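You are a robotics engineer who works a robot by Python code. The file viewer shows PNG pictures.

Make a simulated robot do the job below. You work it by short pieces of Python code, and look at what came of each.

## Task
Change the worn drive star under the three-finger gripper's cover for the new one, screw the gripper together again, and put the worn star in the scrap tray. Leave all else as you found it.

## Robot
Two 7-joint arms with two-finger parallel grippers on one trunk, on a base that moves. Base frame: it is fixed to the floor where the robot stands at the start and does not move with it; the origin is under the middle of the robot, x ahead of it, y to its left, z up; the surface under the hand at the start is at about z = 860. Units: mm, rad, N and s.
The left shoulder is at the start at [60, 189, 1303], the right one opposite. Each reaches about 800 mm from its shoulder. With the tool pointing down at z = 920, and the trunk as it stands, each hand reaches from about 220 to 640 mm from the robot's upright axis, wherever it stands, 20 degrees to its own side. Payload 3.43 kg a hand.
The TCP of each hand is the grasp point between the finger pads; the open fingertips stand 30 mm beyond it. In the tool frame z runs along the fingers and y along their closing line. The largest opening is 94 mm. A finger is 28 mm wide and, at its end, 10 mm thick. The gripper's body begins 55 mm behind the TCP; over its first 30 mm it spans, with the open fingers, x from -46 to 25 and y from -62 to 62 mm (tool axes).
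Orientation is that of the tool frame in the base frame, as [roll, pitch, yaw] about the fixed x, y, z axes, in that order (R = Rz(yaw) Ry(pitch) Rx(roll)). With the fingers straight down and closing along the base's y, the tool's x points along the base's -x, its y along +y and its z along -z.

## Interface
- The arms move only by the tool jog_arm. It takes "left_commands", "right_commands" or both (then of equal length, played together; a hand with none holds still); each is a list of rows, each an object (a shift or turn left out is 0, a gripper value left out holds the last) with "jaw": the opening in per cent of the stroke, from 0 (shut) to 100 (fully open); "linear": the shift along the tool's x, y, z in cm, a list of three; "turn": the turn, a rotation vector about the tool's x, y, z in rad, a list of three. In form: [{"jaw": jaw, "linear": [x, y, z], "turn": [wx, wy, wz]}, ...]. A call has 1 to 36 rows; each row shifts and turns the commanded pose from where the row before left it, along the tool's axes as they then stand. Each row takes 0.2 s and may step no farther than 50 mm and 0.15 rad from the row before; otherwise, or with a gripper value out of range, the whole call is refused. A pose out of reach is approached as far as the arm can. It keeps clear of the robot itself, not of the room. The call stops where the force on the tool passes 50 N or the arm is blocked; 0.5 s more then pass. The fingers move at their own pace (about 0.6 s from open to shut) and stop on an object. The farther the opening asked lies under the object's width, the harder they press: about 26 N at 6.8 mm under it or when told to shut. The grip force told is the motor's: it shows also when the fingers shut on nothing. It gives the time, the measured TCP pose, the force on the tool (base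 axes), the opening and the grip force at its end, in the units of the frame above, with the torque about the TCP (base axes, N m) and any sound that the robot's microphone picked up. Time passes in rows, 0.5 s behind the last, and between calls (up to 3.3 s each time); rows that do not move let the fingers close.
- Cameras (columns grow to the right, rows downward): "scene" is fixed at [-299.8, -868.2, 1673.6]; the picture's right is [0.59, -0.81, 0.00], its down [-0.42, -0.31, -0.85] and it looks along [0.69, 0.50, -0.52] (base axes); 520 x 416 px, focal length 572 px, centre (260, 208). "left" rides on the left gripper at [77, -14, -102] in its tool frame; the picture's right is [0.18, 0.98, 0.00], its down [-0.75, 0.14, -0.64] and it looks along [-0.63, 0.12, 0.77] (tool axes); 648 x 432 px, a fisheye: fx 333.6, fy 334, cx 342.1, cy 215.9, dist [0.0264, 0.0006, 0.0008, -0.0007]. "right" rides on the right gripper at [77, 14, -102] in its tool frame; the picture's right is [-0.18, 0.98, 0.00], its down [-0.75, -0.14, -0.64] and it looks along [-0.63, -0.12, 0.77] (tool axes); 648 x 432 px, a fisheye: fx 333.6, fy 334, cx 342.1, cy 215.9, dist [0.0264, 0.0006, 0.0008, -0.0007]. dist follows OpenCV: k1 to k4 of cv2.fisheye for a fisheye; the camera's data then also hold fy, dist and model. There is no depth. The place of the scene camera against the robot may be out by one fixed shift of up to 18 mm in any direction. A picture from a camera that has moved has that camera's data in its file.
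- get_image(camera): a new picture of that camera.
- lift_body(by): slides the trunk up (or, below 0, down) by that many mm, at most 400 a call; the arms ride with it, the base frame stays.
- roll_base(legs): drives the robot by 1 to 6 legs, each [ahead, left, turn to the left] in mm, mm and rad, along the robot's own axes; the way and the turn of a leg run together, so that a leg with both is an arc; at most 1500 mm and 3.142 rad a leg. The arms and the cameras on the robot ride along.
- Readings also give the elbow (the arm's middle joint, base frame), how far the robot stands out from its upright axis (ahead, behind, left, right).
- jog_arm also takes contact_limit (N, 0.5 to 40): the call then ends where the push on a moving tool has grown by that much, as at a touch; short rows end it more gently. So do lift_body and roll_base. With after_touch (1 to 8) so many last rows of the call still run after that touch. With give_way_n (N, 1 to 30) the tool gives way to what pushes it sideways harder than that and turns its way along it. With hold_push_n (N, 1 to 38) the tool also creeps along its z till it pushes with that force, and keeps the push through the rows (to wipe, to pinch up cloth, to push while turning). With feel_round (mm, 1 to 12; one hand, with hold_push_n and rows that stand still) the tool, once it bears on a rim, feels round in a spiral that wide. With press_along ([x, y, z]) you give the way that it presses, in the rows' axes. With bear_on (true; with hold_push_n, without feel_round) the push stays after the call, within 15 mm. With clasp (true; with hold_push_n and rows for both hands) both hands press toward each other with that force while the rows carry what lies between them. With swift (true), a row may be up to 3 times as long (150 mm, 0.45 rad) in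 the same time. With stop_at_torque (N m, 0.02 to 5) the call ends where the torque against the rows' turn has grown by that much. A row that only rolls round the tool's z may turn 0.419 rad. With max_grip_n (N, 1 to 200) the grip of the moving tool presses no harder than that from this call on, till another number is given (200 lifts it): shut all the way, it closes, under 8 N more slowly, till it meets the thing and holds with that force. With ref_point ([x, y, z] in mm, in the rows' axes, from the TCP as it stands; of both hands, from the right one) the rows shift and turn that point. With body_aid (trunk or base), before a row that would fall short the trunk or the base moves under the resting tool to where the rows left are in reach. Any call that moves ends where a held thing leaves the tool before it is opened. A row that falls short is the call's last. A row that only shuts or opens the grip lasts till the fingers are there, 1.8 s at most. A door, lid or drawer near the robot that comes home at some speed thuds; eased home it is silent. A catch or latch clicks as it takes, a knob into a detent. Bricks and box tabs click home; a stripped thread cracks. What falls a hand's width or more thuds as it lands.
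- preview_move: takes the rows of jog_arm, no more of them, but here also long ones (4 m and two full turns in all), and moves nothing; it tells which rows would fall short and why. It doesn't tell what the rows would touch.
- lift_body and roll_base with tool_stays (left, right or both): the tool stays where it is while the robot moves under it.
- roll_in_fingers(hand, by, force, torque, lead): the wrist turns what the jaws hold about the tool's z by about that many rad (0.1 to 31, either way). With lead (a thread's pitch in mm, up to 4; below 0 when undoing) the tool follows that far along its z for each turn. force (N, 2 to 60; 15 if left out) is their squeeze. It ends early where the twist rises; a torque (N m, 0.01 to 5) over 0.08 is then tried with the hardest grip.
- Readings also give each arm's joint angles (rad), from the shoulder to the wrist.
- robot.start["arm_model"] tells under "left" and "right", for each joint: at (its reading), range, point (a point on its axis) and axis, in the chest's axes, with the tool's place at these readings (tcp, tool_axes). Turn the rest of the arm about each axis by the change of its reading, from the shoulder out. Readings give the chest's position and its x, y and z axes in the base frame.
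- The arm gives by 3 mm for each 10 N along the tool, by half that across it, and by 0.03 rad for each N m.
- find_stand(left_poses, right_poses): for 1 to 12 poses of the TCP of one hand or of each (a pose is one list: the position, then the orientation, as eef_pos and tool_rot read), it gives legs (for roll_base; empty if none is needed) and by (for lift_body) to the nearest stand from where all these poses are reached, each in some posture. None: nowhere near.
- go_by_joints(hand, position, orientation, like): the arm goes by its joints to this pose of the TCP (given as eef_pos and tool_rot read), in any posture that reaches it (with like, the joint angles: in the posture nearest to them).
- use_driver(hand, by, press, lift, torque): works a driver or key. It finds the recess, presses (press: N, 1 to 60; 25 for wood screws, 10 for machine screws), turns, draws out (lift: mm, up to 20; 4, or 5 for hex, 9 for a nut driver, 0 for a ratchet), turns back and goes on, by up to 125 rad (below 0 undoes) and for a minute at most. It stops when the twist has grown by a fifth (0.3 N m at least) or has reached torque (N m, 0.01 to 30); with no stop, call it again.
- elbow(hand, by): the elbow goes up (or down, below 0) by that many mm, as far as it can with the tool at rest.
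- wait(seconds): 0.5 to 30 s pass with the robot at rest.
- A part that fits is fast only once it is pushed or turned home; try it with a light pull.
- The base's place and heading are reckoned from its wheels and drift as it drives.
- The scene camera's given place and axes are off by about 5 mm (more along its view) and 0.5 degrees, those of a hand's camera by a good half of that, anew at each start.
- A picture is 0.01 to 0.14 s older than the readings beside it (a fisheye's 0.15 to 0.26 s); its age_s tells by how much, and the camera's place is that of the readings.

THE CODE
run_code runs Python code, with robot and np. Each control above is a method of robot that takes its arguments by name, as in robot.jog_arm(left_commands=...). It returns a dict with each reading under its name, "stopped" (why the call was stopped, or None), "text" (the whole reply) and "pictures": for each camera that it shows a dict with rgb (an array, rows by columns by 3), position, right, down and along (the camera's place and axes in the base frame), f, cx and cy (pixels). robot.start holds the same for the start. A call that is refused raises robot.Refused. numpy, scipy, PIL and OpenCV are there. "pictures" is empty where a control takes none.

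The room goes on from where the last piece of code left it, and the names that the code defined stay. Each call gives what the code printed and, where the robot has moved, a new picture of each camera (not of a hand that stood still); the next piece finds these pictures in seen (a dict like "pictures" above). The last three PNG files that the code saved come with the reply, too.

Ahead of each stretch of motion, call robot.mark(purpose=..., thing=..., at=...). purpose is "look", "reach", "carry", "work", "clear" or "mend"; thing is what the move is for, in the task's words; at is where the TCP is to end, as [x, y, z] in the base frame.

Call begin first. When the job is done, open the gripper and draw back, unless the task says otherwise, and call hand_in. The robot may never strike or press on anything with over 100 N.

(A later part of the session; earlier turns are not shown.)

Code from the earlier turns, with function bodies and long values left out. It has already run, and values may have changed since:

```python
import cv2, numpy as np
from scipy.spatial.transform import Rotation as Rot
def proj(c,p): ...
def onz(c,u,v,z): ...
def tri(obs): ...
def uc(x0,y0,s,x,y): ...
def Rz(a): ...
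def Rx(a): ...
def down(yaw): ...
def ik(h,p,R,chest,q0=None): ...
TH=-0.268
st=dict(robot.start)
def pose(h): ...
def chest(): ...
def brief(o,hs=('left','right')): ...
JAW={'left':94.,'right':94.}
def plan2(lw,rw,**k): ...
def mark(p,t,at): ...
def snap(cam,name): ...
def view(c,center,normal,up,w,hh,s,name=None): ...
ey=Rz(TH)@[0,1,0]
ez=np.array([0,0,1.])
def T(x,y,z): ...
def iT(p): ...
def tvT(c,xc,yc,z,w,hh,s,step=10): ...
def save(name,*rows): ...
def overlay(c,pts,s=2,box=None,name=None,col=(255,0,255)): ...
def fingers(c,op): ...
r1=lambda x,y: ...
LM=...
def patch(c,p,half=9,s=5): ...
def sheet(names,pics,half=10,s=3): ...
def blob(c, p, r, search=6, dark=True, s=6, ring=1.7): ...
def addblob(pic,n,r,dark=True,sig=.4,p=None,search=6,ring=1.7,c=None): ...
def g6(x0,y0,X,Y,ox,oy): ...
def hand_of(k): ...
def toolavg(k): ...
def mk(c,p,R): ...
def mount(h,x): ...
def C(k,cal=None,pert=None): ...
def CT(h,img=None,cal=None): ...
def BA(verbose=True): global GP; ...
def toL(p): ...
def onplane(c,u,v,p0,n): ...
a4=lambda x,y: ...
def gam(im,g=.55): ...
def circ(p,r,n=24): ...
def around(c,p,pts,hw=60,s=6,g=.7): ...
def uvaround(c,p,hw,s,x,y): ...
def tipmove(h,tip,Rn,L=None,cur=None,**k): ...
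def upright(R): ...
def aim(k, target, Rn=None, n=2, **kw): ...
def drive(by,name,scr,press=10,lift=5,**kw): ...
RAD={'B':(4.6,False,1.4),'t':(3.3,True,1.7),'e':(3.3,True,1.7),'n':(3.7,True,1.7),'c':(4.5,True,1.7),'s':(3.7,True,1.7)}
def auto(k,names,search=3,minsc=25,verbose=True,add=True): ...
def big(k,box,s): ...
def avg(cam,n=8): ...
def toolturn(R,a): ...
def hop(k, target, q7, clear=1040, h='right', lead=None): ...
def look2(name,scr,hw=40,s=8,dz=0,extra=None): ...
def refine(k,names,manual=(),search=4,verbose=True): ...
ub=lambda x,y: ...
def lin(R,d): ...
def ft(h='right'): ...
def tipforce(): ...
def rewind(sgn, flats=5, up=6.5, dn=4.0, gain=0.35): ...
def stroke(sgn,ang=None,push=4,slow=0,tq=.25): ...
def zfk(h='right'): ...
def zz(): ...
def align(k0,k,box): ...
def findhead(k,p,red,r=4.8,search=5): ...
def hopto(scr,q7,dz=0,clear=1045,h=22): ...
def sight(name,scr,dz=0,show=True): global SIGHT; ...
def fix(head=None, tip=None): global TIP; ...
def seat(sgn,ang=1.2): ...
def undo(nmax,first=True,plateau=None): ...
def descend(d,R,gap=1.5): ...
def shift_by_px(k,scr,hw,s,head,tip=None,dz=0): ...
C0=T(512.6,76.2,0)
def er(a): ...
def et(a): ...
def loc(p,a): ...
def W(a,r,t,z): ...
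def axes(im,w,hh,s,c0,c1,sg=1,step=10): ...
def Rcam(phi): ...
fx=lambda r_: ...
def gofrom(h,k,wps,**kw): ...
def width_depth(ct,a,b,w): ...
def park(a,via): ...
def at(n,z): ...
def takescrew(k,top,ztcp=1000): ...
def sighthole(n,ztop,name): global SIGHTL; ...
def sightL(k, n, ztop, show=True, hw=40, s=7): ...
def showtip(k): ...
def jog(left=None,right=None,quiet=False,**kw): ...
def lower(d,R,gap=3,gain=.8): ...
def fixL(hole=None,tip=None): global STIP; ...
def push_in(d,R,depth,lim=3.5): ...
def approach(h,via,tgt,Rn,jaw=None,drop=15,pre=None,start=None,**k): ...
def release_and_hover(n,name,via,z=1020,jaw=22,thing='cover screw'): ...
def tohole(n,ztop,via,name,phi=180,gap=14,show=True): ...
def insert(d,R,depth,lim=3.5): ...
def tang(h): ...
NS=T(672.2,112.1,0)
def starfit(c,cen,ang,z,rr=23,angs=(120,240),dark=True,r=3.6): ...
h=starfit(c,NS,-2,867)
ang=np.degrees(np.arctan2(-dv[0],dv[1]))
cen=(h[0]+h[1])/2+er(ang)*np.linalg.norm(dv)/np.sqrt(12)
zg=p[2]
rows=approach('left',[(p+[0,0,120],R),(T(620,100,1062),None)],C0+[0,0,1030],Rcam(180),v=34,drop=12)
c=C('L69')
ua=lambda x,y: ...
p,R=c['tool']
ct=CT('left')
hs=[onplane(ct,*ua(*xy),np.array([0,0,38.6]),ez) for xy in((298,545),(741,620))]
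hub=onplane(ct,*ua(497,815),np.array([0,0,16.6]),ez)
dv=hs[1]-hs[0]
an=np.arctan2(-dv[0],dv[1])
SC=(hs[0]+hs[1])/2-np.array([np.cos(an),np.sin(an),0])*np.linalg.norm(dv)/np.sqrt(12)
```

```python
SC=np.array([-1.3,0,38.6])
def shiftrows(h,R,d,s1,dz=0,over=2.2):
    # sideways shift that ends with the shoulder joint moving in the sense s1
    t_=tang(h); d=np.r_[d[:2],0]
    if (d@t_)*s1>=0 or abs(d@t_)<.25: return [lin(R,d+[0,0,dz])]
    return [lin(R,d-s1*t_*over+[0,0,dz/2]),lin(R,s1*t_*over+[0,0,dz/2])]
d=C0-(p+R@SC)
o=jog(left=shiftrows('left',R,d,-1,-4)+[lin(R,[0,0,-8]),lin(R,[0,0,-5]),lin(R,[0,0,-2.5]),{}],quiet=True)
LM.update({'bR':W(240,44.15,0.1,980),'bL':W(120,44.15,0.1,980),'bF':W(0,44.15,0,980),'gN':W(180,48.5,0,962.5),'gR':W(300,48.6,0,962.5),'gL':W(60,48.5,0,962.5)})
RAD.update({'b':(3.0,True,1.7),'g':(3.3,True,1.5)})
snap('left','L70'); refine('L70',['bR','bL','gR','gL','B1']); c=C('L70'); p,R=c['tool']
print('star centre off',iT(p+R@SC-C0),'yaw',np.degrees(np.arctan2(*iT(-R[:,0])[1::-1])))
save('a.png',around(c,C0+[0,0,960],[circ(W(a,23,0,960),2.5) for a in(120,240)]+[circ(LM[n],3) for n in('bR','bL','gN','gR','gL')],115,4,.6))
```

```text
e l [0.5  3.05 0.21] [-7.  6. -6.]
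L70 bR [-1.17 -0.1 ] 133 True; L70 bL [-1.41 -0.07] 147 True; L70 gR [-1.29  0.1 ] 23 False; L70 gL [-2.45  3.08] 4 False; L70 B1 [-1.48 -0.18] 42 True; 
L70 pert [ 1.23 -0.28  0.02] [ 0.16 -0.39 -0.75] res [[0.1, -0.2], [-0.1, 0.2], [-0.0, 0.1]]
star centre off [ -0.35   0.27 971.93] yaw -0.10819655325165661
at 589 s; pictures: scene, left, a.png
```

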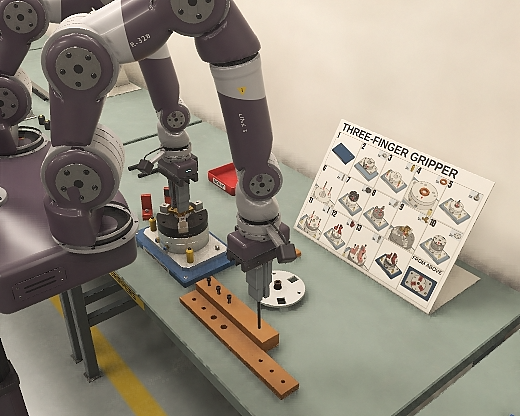

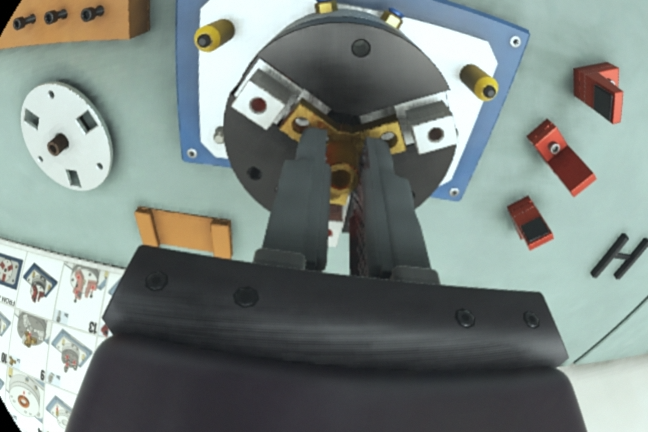

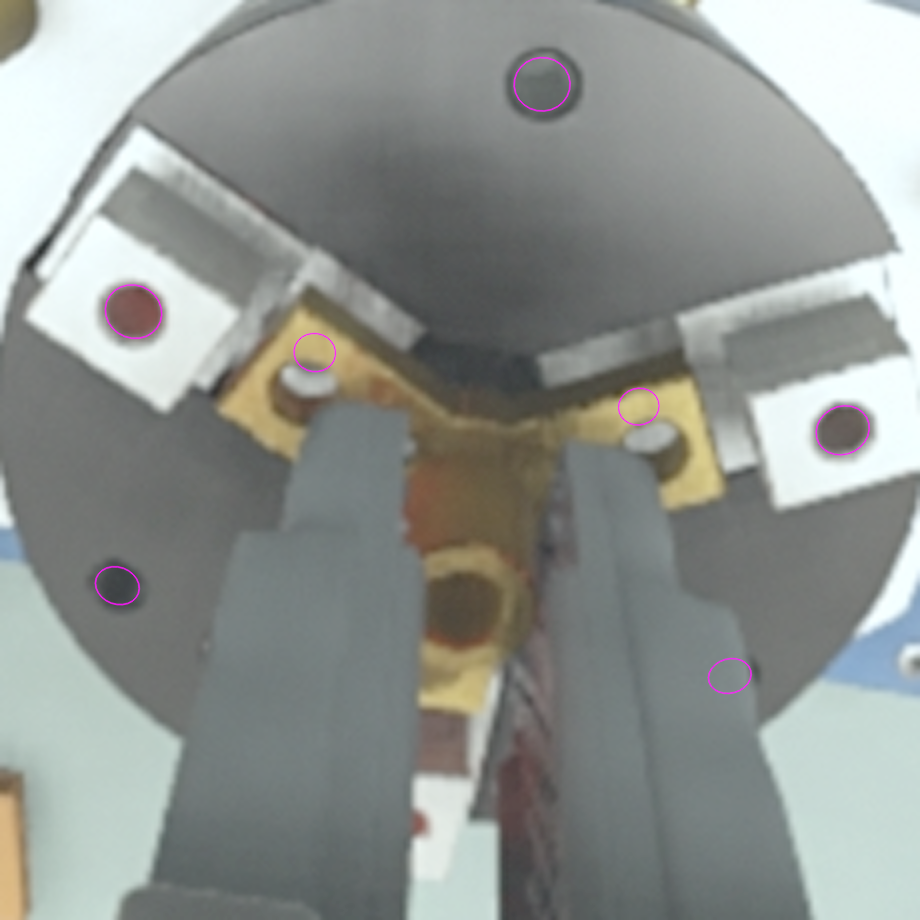

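```python
mark('work','new drive star',C0+[0,0,997.5])
o=jog(left=[lin(R,[0,0,-3])]*6,contact_limit=7,quiet=True); print(o['stopped']); ft('left')
if st['left_eef_pos'][2]<999.5:
    o=jog(left=[{}]*6,hold_push_n=12); ft('left')
snap('left','L71'); refine('L71',['bR','bL','B1']); c=C('L71'); p,R=c['tool']; print(iT(p))
save('a.png',around(c,C0+[0,0,960],[circ(W(a,23,0,960),2.5) for a in(120,240)],90,5,.6))
```

```text
stopped in row 6 (left hand): the force on the tool changed by as much as was asked; the commanded pose now lies on the row's line, as far along as the tool got
   F tool [-0.13  0.66  0.7 ] T tool [ 0.01 -0.   -0.01] q7 0.346 z 996.9 open 15.0
t 592.5 stopped: None
  left [512.9, -60.5, 996.9] [3.141, 0.0, 2.871] F [-0.6, -1.0, 9.7] T [0.05, 0.02, 0.01] open 15.0 25.8 q [-0.342, 0.461, 0.771, 1.707, 0.005, 0.202, 0.344]
  > left joints allow a turn about the tool's z of: [3.316, -2.618]
   F tool [ 0.31 -1.12 -9.7 ] T tool [-0.04  0.03 -0.01] q7 0.344 z 996.9 open 15.0
L71 bR [-1.36  0.93] 126 True; L71 bL [-1.32  0.55] 145 True; L71 B1 [-1.15  0.87] 39 True; 
L71 pert [ 0.87 -1.04  0.43] [-0.74  0.    0.21] res [[-0.1, 0.1], [0.1, 0.1], [-0.2, -0.1]]
[512.04  76.44 997.36]
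at 592 s; pictures: scene, left, a.png
```

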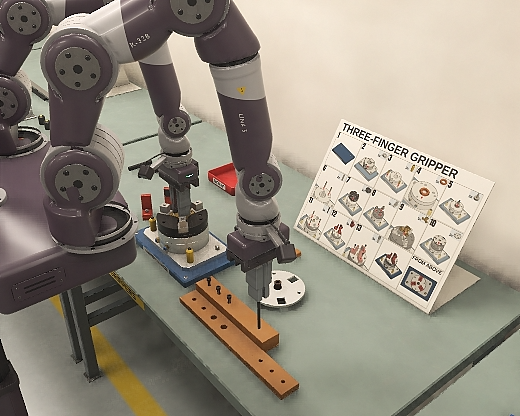

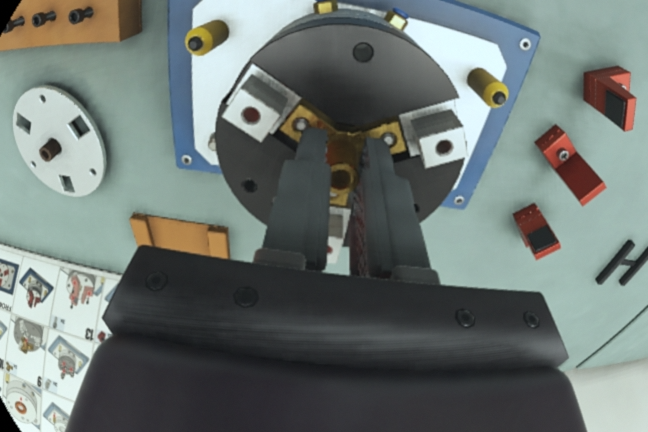

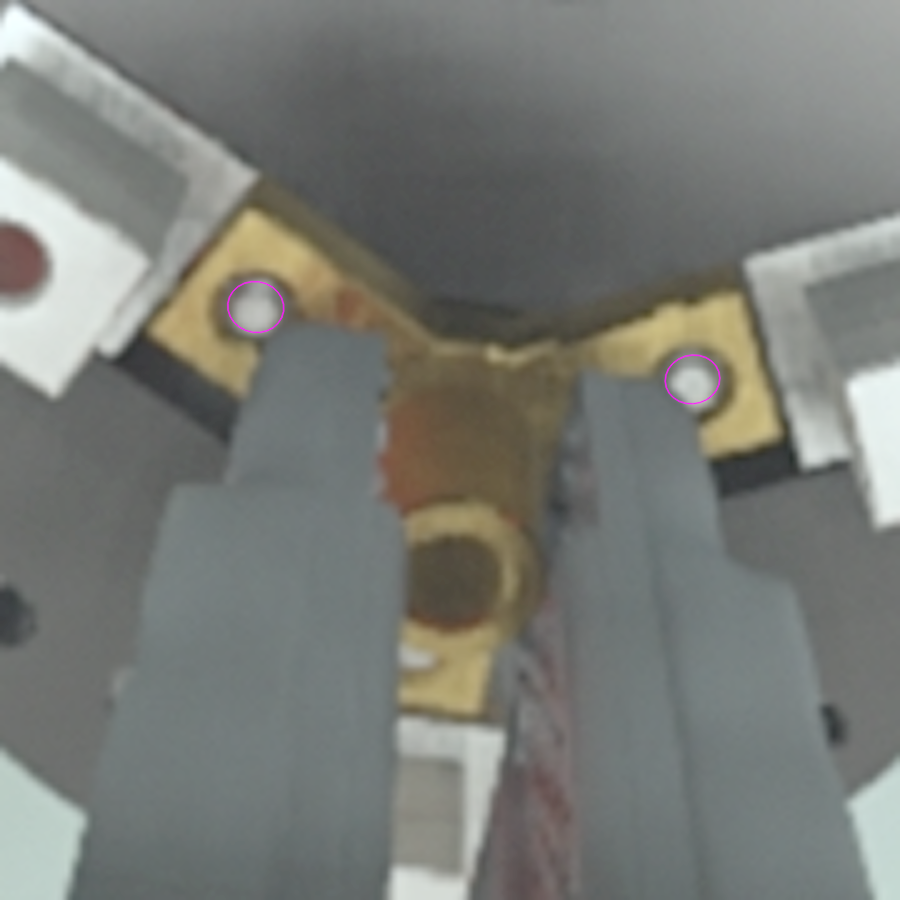

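```python
snap('right','R72'); refine('R72',['end1','end2','end3'])
save('a.png',[big('L59',(0,35,60,85),8),big('R72',(315,90,375,140),8)])
def coverfit(k,cen0,z0,ang0=0,holes=(180,300,60),free_z=True,show=None):
    # fit the cover's rim (outline against the bench) and its screw holes
    c=C(k); g=c['rgb'].astype(np.float32).mean(2); ob=[]
    for a in holes:
        pt=cen0+er(a+ang0)*48.55+[0,0,z0]; u,v=proj(c,pt)
        if 10<u<638 and 8<v<424:
            uv,q,sc=blob(c,pt,3.6,4,True,ring=1.5)
            if sc>35: ob.append((a,uv)); print('hole',a,iT(q),round(float(sc)))
    return ob
ob1=coverfit('L66',T(585,-187,0),872); ob2=coverfit('L69',T(585,-187,0),872)
save('b.png',[tvT(C('L66'),585,-187,872,140,140,5),tvT(C('L69'),585,-187,872,140,140,5)])
```

```text
R72 end1 [0.68 1.02] 74 True; R72 end2 [0.52 0.94] 80 True; 
R72 pert [-0.64 -0.59 -0.18] [-0.46  0.5   0.  ] res [[0.1, -0.2], [-0.0, -0.1]]
hole 180 [ 536.58 -184.86  872.  ] 141
hole 300 [ 610.41 -228.38  872.  ] 80
hole 180 [ 537.06 -186.56  872.  ] 98
hole 300 [ 610.53 -229.56  872.  ] 71
hole 60 [ 611.08 -144.3   872.  ] 89
at 592 s; pictures: a.png, b.png
```

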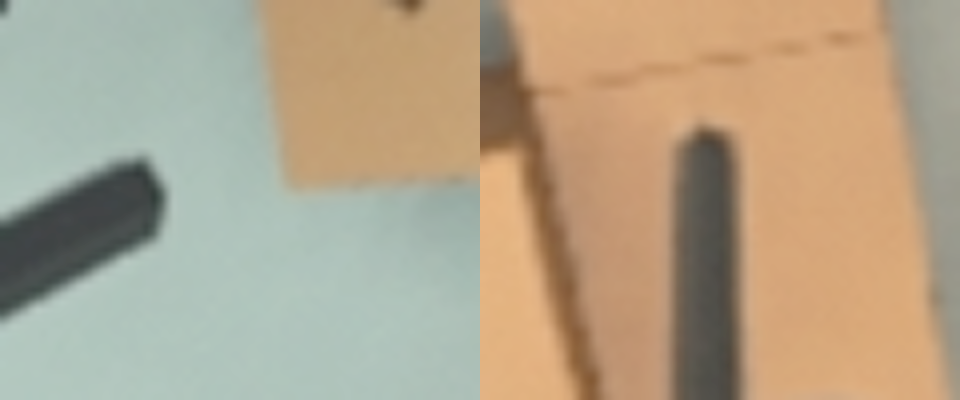

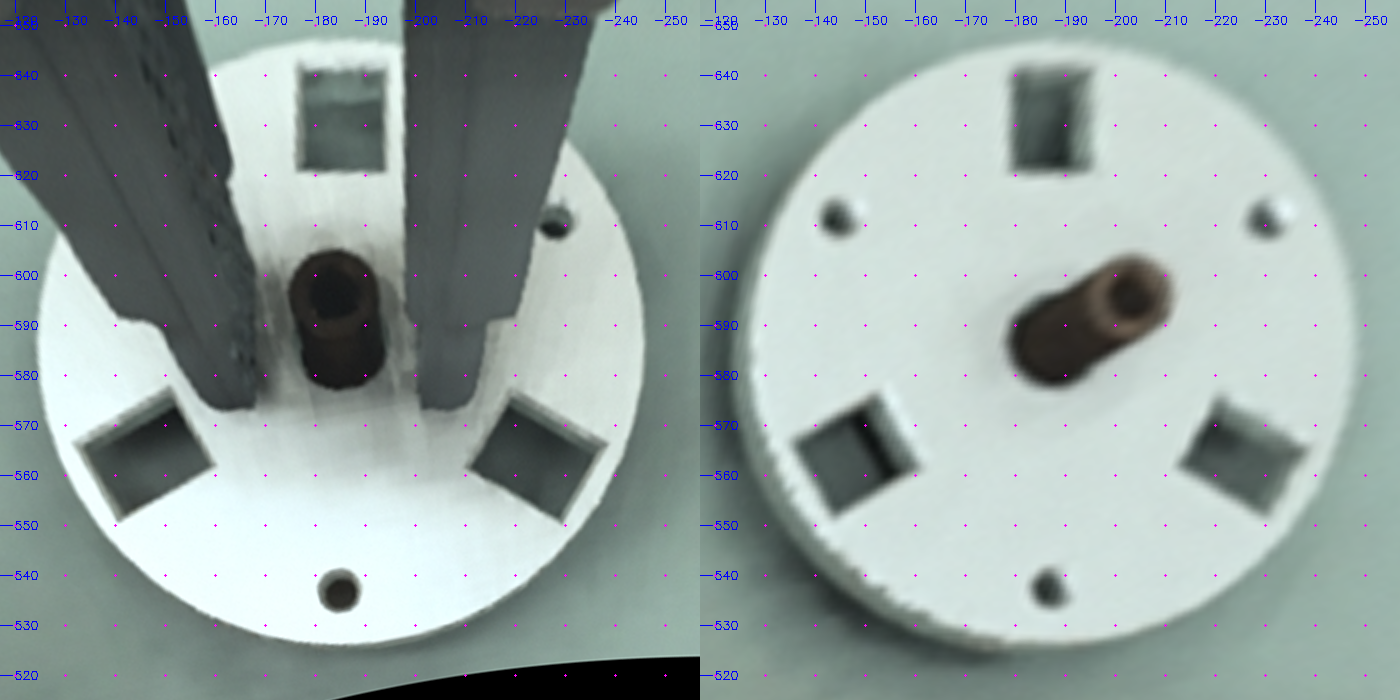

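```python
refine('L59',['end1','end2','end3','B2'],verbose=False)
tip,e=tri([(C('L59'),*uc(0,35,8,148,197)),(C('R72'),*uc(315,90,8,226,146))]); p,R=C('R72')['tool']; print('tip in tool',R.T@(tip-p),e)
TIP=R.T@(tip-p)
CC=T(586.3,-186.2,0); BETA=np.radians(10); WOP=56.
RLc=Rz(TH)@Rx(-BETA)@down(-np.pi/2); RRc=Rz(TH)@Rx(BETA)@down(np.pi/2)
VTX=np.array([-13.6,0,30.]); HY=np.sqrt(60**2-(WOP/2+.8)**2); print(HY,iT(RLc[:,0]),iT(RLc[:,2]),iT(RRc[:,0]),iT(RRc[:,2]))
def clasp_pose(cen,z,gap=0): return cen+ey*(HY+gap)+[0,0,z]-RLc@VTX, cen-ey*(HY+gap)+[0,0,z]-RRc@VTX
for cen,z in((CC,869),(CC,1000),(C0,1000),(C0,964.5)):
    a,b=clasp_pose(cen,z); print(iT(a),ik('left',a,RLc,chest(),[-.6,.8,.6,1.4,0,.4,-1]),ik('right',b,RRc,chest(),[-.3,.6,.6,1.5,0,.4,-1.3]))
pLc,pRc=clasp_pose(CC,869.3,6)
pl,Rl=pose('left'); mark('clear','new drive star',pl+[0,0,40]); JAW['left']=28
lr=approach('left',[(pl+[0,0,45],Rl),(T(560,-30,1040),Rcam(130),45)],pLc+[0,0,25],RLc,jaw=WOP,pre=[{'jaw':28/.94,'linear':[0,0,-.2]},{}],start=(pl+[0,0,2],Rl))
rr=approach('right',[],at('end1',873.2+12)-Rcam(270)@TIP,Rcam(270),start=C('R72')['tool'])
print(len(lr),len(rr))
mark('reach','cover',pLc)
o=jog(lr,[{}]*(len(lr)-len(rr))+rr)
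snap('left','L73');snap('right','R73'); c=C('R73'); p,R=c['tool']
uv,q,sc=blob(c,LM['end1'],3.2,4,True,ring=1.5); d=q-(p+R@TIP); print('hole-tip',iT(d),sc,'lean',iT(R[:,2])*1000)
save('a.png',around(c,q,[circ(q,3.2),p+R@TIP],32,10,.6))
```

```text
tip in tool [  0.46  -0.7  105.97] [array([-0.1, -0.7]), array([-0.5,  0.2])]
52.63610927870714 [-0.    0.98 -0.17] [-0.   -0.17 -0.98] [-0.   -0.98 -0.17] [ 0.    0.17 -0.98]
[ 586.3  -114.96  896.18] (array([-0.61,  1.15,  0.5 ,  0.99,  0.35,  0.43, -1.27]), np.float64(0.0007737664197942773)) (array([ 0.26,  0.88,  0.82,  1.11,  0.44,  0.4 , -2.25]), np.float64(0.0019796283739154396))
[ 586.3  -114.96 1027.18] (array([-0.61,  0.78,  0.48,  1.24,  0.28,  0.55, -1.18]), np.float64(0.00044574369284588767)) (array([ 0.26,  0.54,  0.69,  1.45,  0.33,  0.53, -2.13]), np.float64(0.0013477082137196932))
[ 512.6   147.44 1027.18] (array([-0.01,  0.14,  1.1 ,  1.57,  0.51,  0.37, -2.03]), np.float64(0.0027714378871616166)) (array([-0.49,  0.35,  0.87,  1.55,  0.5 ,  0.33, -1.57]), np.float64(0.0013970468538852198))
[512.6  147.44 991.68] (array([-0.01,  0.19,  1.25,  1.41,  0.55,  0.34, -2.08]), np.float64(0.003086888570919721)) (array([-0.49,  0.4 ,  0.99,  1.42,  0.56,  0.29, -1.63]), np.float64(0.0018005803795626346))
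22 7
t 597.1 stopped: None
  left [539.6, -261.0, 916.8] [3.141, 0.173, 1.311] F [-0.4, -0.2, 0.5] T [0.0, -0.01, 0.01] open 56.1 0.0 q [-0.599, 1.011, 0.518, 1.098, 0.342, 0.435, -1.262]
  right [319.8, -427.8, 992.5] [3.139, 0.003, -1.835] F [-0.7, -0.3, 0.5] T [-0.04, 0.03, -0.04] open 4.3 26.0 q [0.562, 0.312, 0.834, 1.955, 0.021, 0.042, -2.166]
  > left joints allow a turn about the tool's z of: [1.745, -4.363]
  > right joints allow a turn about the tool's z of: [6.283, -3.665]
   e l [ 3.15  0.17 -4.68] [ 2. -1.  8.]
   e r [ 0.13 -1.02  0.99] [3. 3. 4.]
hole-tip [ -0.32   0.3  -13.72] 53.8757 lean [  -2.49    2.85 -999.99]
at 597 s; pictures: scene, right, left, a.png
```

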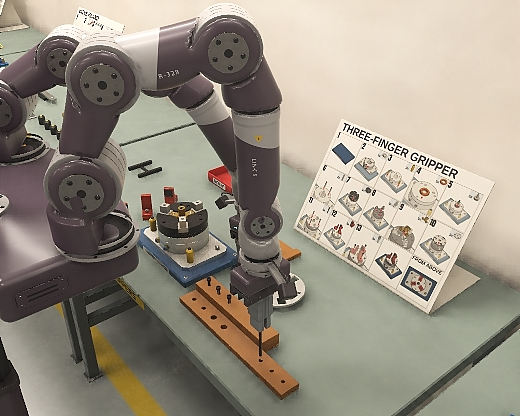

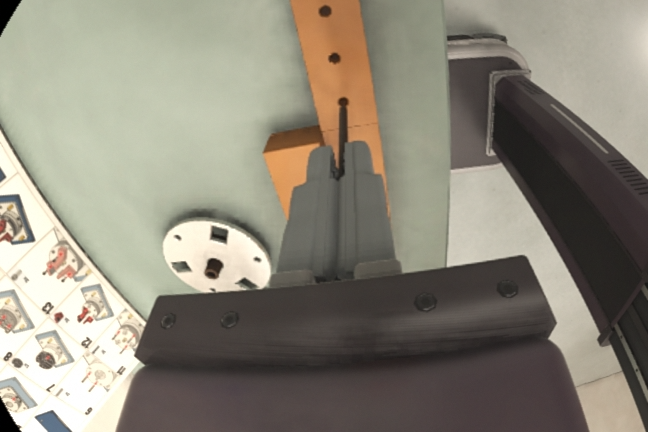

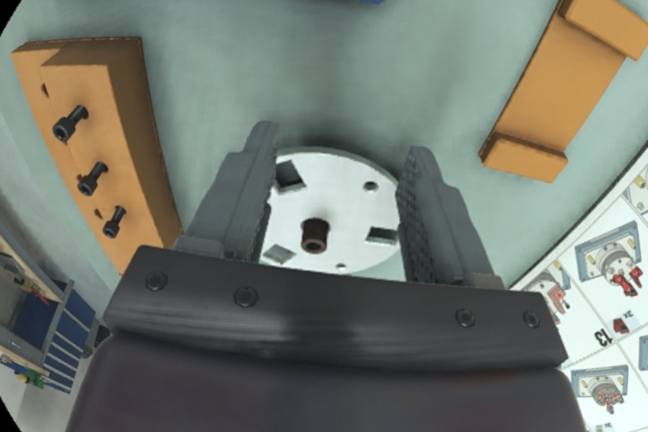

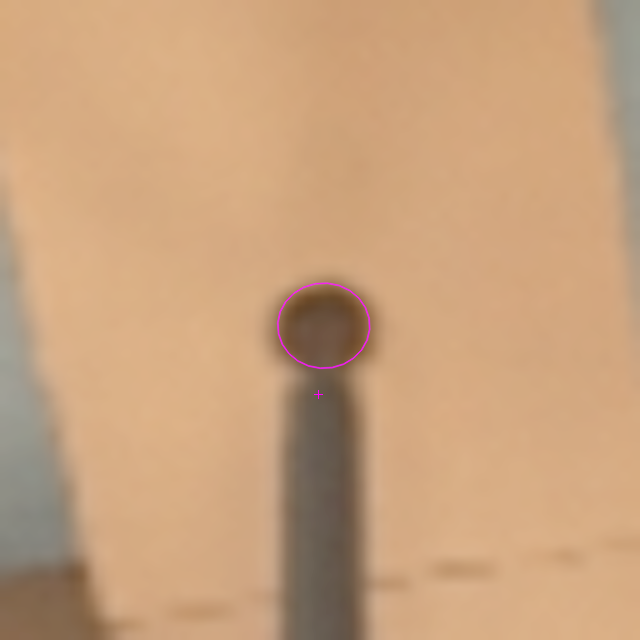

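```python
mark('carry','hex key',at('end1',862+106))
h=-d[2]-2.5
o=jog(right=[lin(R,[d[0],d[1],-h*.4]),lin(R,[0,0,-h*.6])],quiet=True)
o=jog(right=[lin(R,[0,0,-4])]*5,contact_limit=3,quiet=True); print(o['stopped']); ft('right'); p,R=pose('right'); print('tip z',(p+R@TIP)[2])
KEYPARK=pose('right')
if (p+R@TIP)[2]<866:
    mark('clear','hex key',p+[0,0,40])
    o=jog(right=[{'jaw':9},{},{},{'jaw':20},{},{}]); snap('right','R74'); snap('scene','S74')
    save('a.png',[gam(big('R74',(290,85,400,260),4)),big('S74',(230,305,300,375),10)])
```

```text
e r [ 0.14 -2.2  -0.09] [1. 3. 4.]
stopped in row 5 (right hand): the force on the tool changed by as much as was asked; the commanded pose now lies on the row's line, as far along as the tool got
   F tool [-0.42  0.74 -0.8 ] T tool [ 0.04 -0.02 -0.01] q7 -2.176 z 969.0 open 4.3
tip z 863.0282605921818
t 601.4 stopped: None
  right [320.3, -428.1, 968.6] [-3.139, -0.002, -1.834] F [0.3, -0.5, 0.4] T [-0.02, 0.0, 0.02] open 18.7 0.1 q [0.564, 0.365, 0.902, 1.88, 0.03, -0.012, -2.175]
  > right joints allow a turn about the tool's z of: [6.283, -3.665]
   e r [ 0.63 -0.03 -0.4 ] [-5. -6.  1.]
at 601 s; pictures: scene, right, a.png
```

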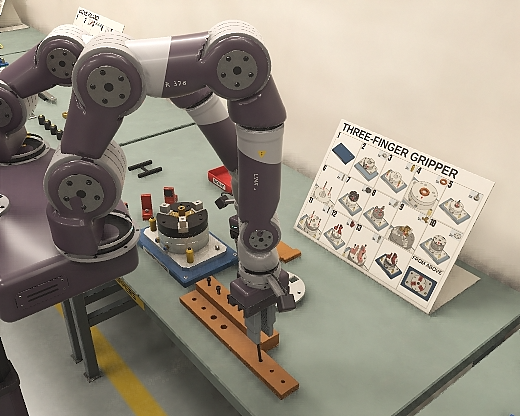

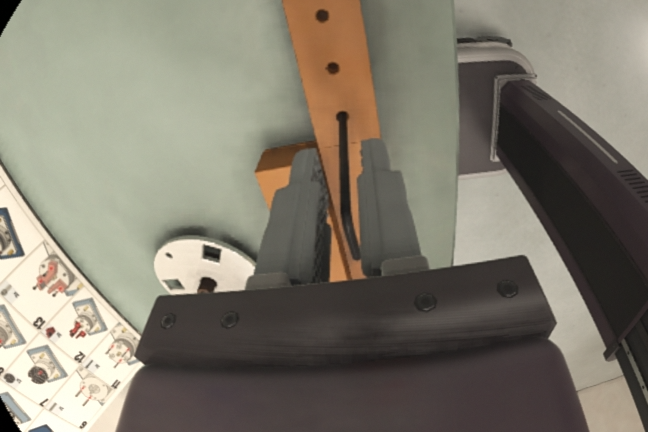

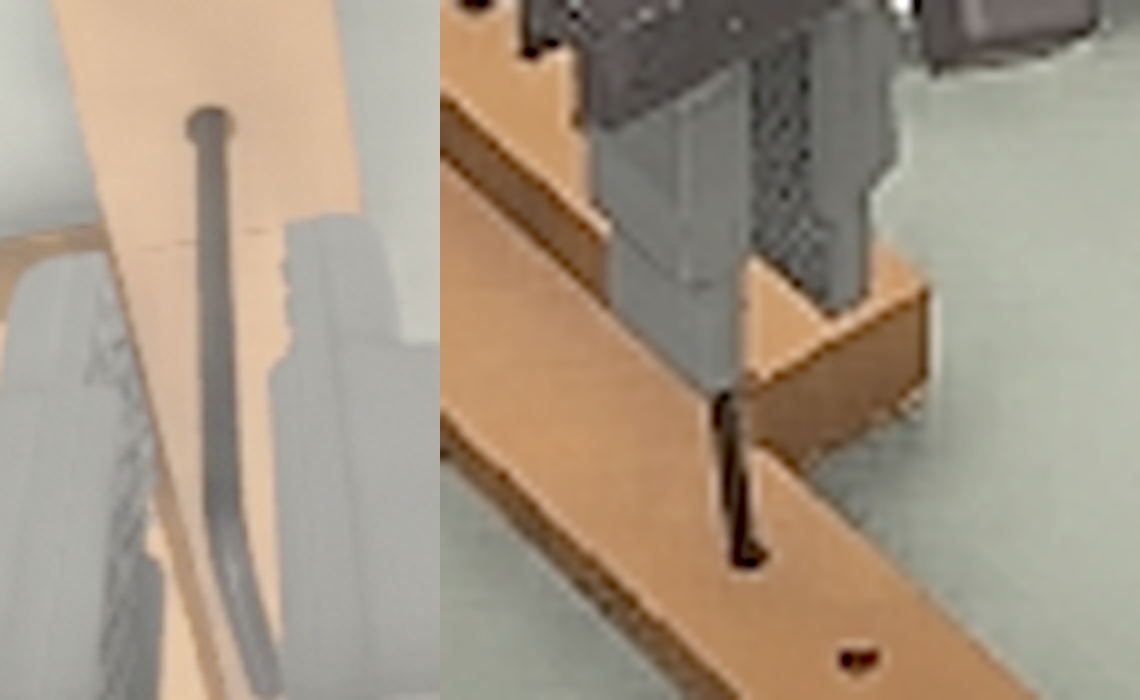

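```python
pr,Rr=pose('right')
rr=approach('right',[(pr+[0,0,55],Rr),(T(520,-290,1015),RRc,45)],pRc+[0,0,21],RRc,jaw=WOP)
print(robot.preview_move(right_commands=[x or {'linear':[0,0,0]} for x in rr])['text'])
mark('reach','cover',pRc)
o=jog(right=rr)
snap('left','L75');snap('right','R75')
def cover_pose(k,cen0,z0,ang0=0,tilt=False,show=False,holes=(180,300,60)):
    # edge fit of the top face: rim (where it stands against darker things), windows' corners are left out
    c=C(k); g=cv2.GaussianBlur(c['rgb'].astype(np.float32).mean(2),(0,0),.6); out=[]
    for a in holes:
        pt=cen0+er(a+ang0)*48.55+[0,0,z0]; u,v=proj(c,pt)
        if 10<u<638 and 8<v<424:
            uv,q,sc=blob(c,pt,3.8,4,True,ring=1.4); out.append((a,q,sc)); print(k,'hole',a,iT(q-pt)[:2],round(float(sc)))
    return out
def coverlines(cen,z,ang=0,Rm=np.eye(3)):
    L_=[circ([0,0,0],60,72)]+[circ(er(a+ang)*48.55,4) for a in(60,180,300)]
    for a in(0,120,240): L_.append(np.array([er(a+ang)*r_+et(a+ang)*t_ for r_,t_ in((34.5,-9),(55.5,-9),(55.5,9),(34.5,9),(34.5,-9))]))
    return [l_@Rm.T+cen+[0,0,z] for l_ in L_]
save('a.png',[around(C('L75'),CC+[0,0,872],coverlines(CC,872.3,-.3),95,4),around(C('R75'),CC+[0,0,872],coverlines(CC,872.3,-.3),95,4)])
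for k,Rc in(('L75',RLc),('R75',RRc)):
    p,R=C(k)['tool']; print(k,'vertex',iT(p+R@VTX-CC),'rot err',iT(Rot.from_matrix(R@Rc.T).as_rotvec())*1000)
```

```text
every row is in reach
t 603.9 stopped: None
  right [495.1, -408.9, 916.4] [-3.14, 0.177, -1.838] F [0.3, -0.7, -0.8] T [0.0, -0.01, 0.03] open 55.9 0.1 q [0.272, 0.792, 0.735, 1.297, 0.449, 0.4, -2.272]
  > right joints allow a turn about the tool's z of: [5.411, -0.873]
   e r [ 0.29  0.11 -0.79] [-3. -8.  2.]
L75 vertex [  2.23  58.79 889.33] rot err [2.07 0.85 8.75]
R75 vertex [ -0.95 -58.79 889.65] rot err [ 1.93 -0.59 -0.88]
at 604 s; pictures: scene, right, a.png
```

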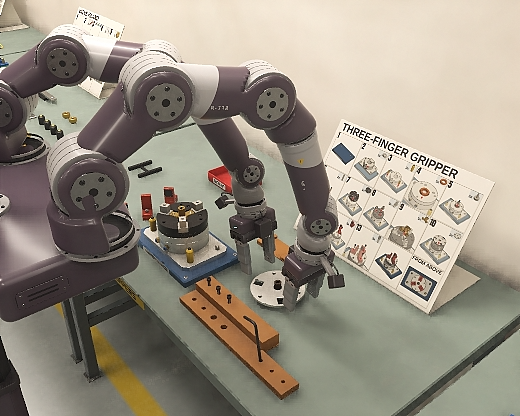

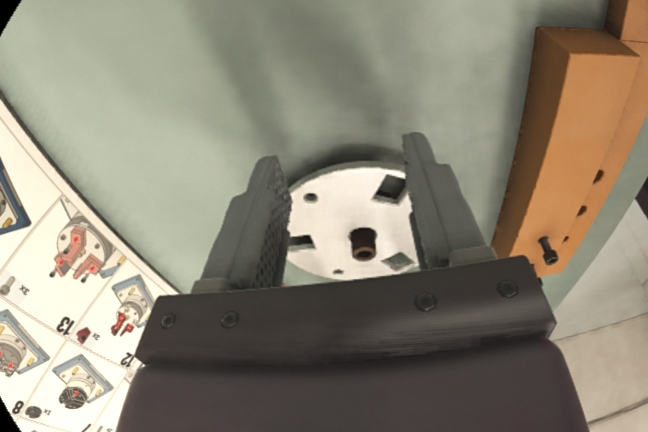

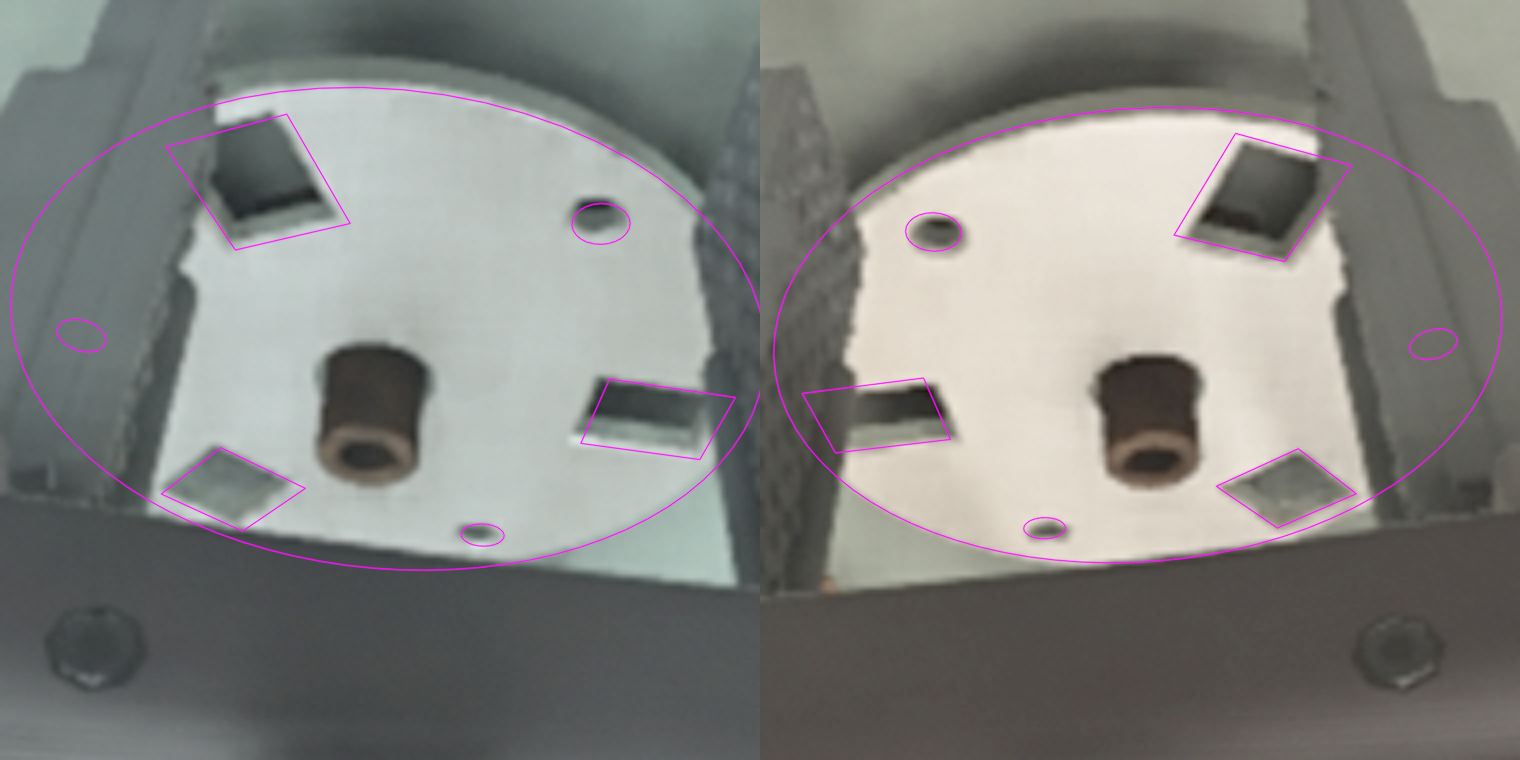

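```python
CC=T(585.5,-185.5,0); pLc,pRc=clasp_pose(CC,869.3,4)
def drop(h,k,tgt,Rn):
    p,R=C(k)['tool']; d=tgt-p; r0=lin(R,[d[0],d[1],d[2]*.25]); r0['turn']=[float(x) for x in Rot.from_matrix(R.T@Rn).as_rotvec()]
    return [r0]+[lin(Rn,[0,0,d[2]*f_]) for f_ in(.35,.25,.15)]+[{}]
o=jog(drop('left','L75',pLc,RLc),drop('right','R75',pRc,RRc),quiet=True)
snap('left','L76');snap('right','R76')
for k,Rc in(('L76',RLc),('R76',RRc)):
    p,R=C(k)['tool']; print(k,'vertex',iT(p+R@VTX-CC),'rot err',iT(Rot.from_matrix(R@Rc.T).as_rotvec())*1000)
def both(kl,kr,cen,z,ang,Rm=np.eye(3),extra=[],hw=100,s=4):
    out=[]
    for k in(kl,kr):
        c=C(k); p,R=c['tool']; v=[p+R@[-13.6,sg*(WOP/2+.8),30] for sg in(-1,1)]
        out.append(around(c,cen+[0,0,z],coverlines(cen,z,ang,Rm)+v+extra,hw,s))
    save('a.png',out)
both('L76','R76',CC,872.3,-.3,hw=95)
print(st['left_contact_force'],st['right_contact_force'])
```

```text
e l [ 1.94 -0.48 -6.21] [6. 2. 9.]
   e r [1.39 0.88 0.02] [-2. -7. -1.]
L76 vertex [  0.23  55.93 867.72] rot err [3.91 1.61 0.33]
R76 vertex [  1.06 -56.1  869.46] rot err [ 1.23  0.13 -1.26]
[-0.4, 0.6, -0.8] [-1.3, 0.4, -0.7]
at 605 s; pictures: scene, right, left, a.png
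```

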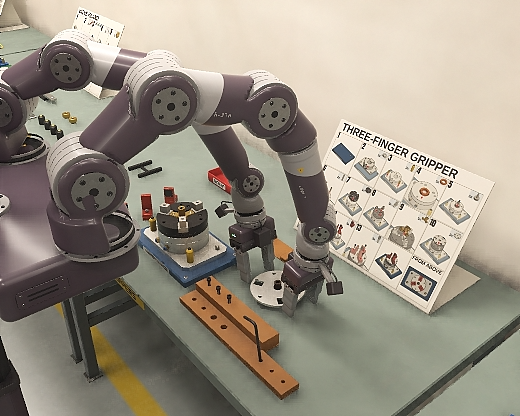

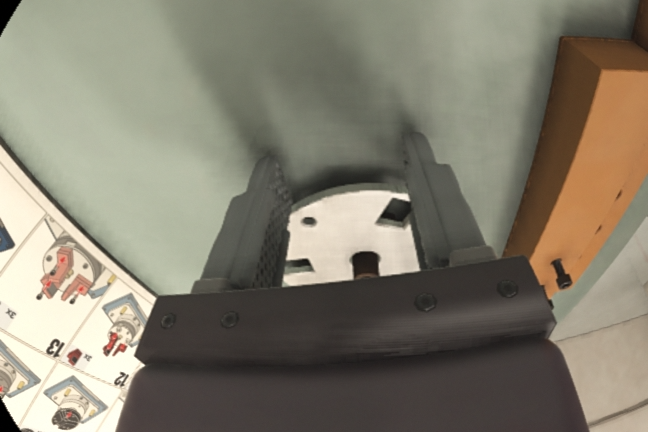

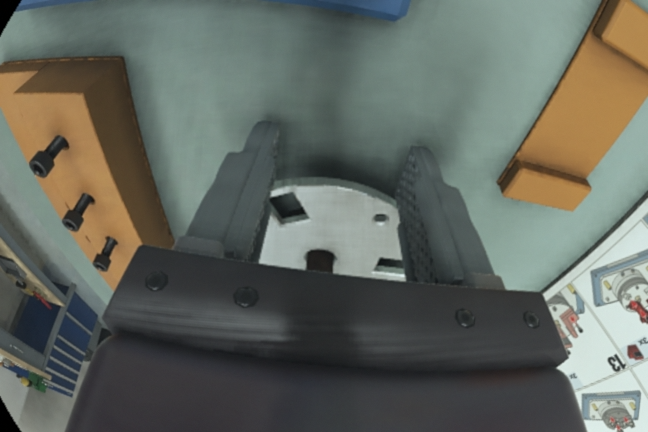

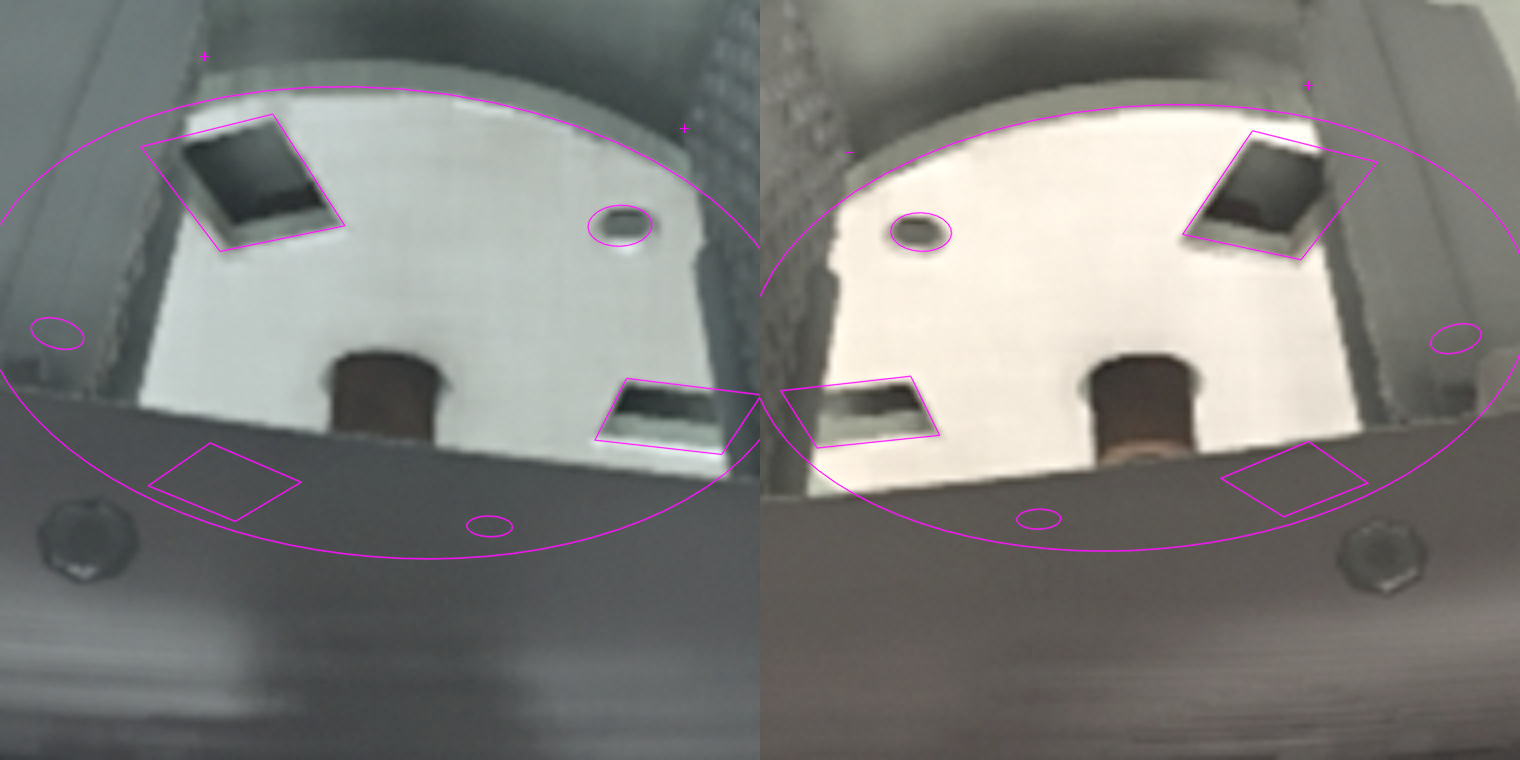

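```python
mark('reach','cover',CC+[0,0,896])
pr,Rr=pose('right'); mid=Rr.T@(CC+[0,0,869.5]-pr); print(mid)
o=jog([{}]*10,[{}]*10,clasp=True,hold_push_n=10,ref_point=[float(x) for x in mid])
snap('left','L77');snap('right','R77')
for k,Rc in(('L77',RLc),('R77',RRc)):
    p,R=C(k)['tool']; print(k,'vertex',iT(p+R@VTX-CC),'rot err',iT(Rot.from_matrix(R@Rc.T).as_rotvec())*1000)
both('L77','R77',CC,872.8,-.3,hw=95)
print(iT(st['left_contact_force']),iT(st['right_contact_force']))
```

```text
[-68.02   1.47  39.93]
t 607.3 stopped: None
  left [532.6, -264.6, 896.2] [3.141, 0.166, 1.306] F [5.0, 9.0, 1.0] T [0.2, -0.14, 0.03] open 57.0 1.3 q [-0.613, 1.077, 0.513, 1.054, 0.335, 0.419, -1.248]
  right [497.0, -403.3, 897.0] [-3.141, 0.168, -1.828] F [-3.9, -9.1, 1.5] T [-0.2, 0.17, 0.33] open 56.0 1.2 q [0.25, 0.85, 0.737, 1.255, 0.452, 0.375, -2.265]
  > left joints allow a turn about the tool's z of: [1.745, -4.363]
  > right joints allow a turn about the tool's z of: [5.411, -0.873]
L77 vertex [ -1.52  52.77 869.03] rot err [ 8.61 -0.22  2.47]
R77 vertex [  0.22 -53.99 870.07] rot err [-7.07 -1.06  9.21]
[ 2.44 10.    1.  ] [-1.35 -9.81  1.5 ]
at 607 s; pictures: scene, a.png
```

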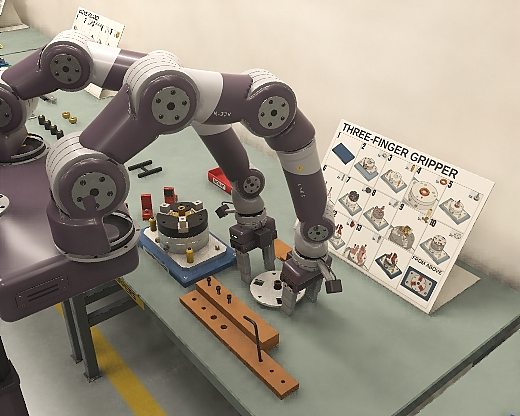

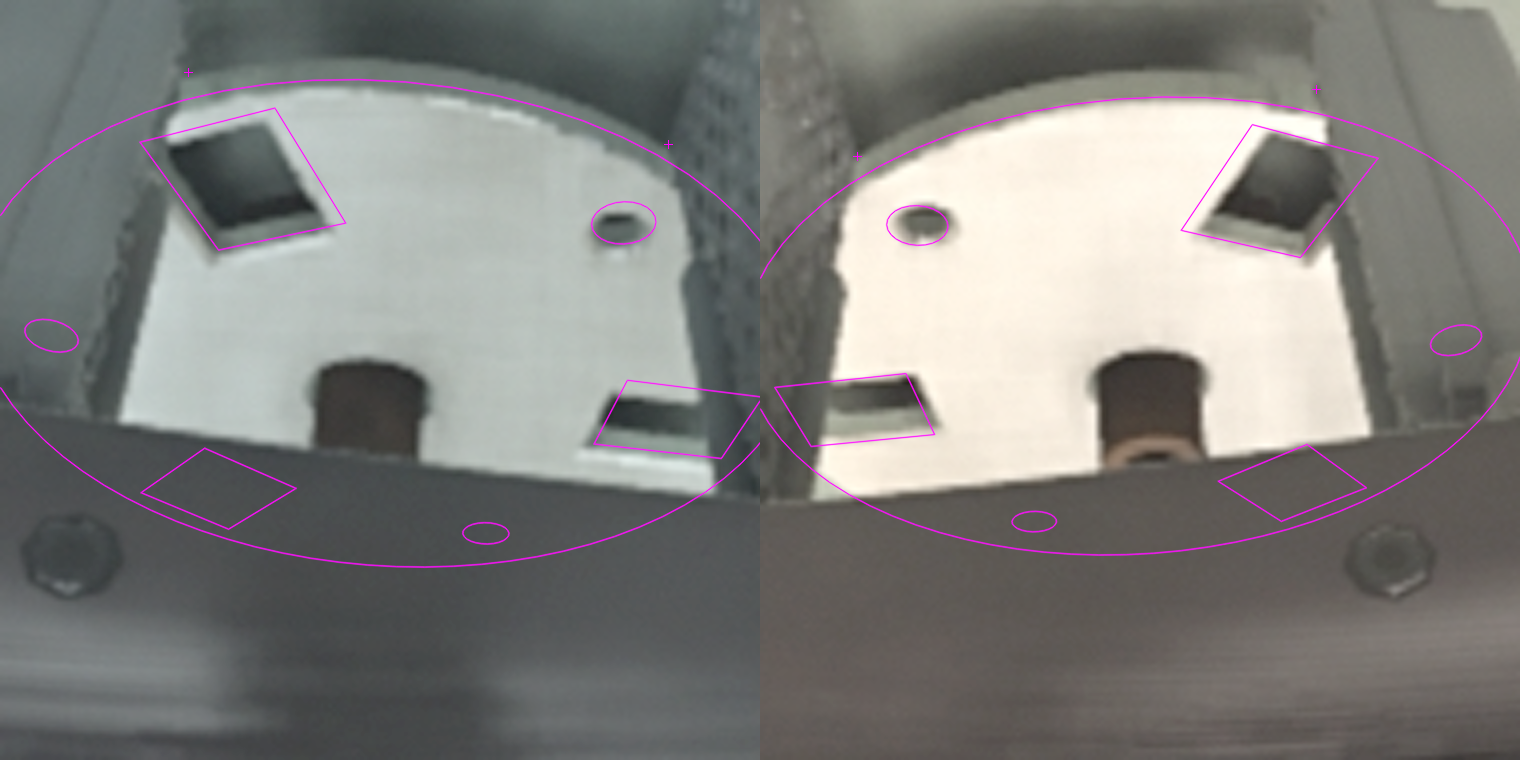

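```python
def clasp_move(steps,yaws=None,force=11,quiet=True,**kw):
    (pl,Rl),(pr,Rr)=pose('left'),pose('right'); cen=(pl+Rl@VTX+pr+Rr@VTX)/2; mid=Rr.T@(cen-pr); lr=[];rr=[]
    for i,d in enumerate(steps):
        w=np.zeros(3) if yaws is None else np.array(yaws[i],float)
        a=lin(Rl,d); b=lin(Rr,d); a['turn']=[float(x) for x in Rl.T@w]; b['turn']=[float(x) for x in Rr.T@w]; lr.append(a); rr.append(b)
        G=Rot.from_rotvec(w).as_matrix(); Rl=G@Rl; Rr=G@Rr
    o=jog(lr,rr,quiet=quiet,clasp=True,hold_push_n=force,ref_point=[float(x) for x in mid],**kw)
    (pl,Rl),(pr,Rr)=pose('left'),pose('right')
    print(o['stopped'],'vertices',iT(pl+Rl@VTX),iT(pr+Rr@VTX),'F',iT(st['left_contact_force']),iT(st['right_contact_force']),'Tz',st['left_wrist_torque'][2],st['right_wrist_torque'][2])
    for ln in o['text'].split('\n'):
        if not ln.startswith(('t:','left','right','trunk','robot x','stands','chest')): print('  >',ln)
    return o
Z=[0,0,0]
mark('carry','cover',C0+[0,0,992])
o=clasp_move([[0,0,2],[0,0,3],[0,0,4],[0,0,5],[0,0,5],[0,0,5],[0,0,3],Z,Z])
snap('left','L78');snap('right','R78');snap('scene','S78')
both('L78','R78',CC,872.8+27,-.3,hw=95); save('b.png',big('S78',(235,245,335,325),8))
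```

```text
None vertices [ 585.15 -133.59  894.32] [ 586.99 -239.14  897.16] F [ 2.47 10.63 -1.2 ] [ -2.75 -11.13  -0.1 ] Tz 0.02 0.37
at 609 s; pictures: scene, right, left, a.png, b.png
```

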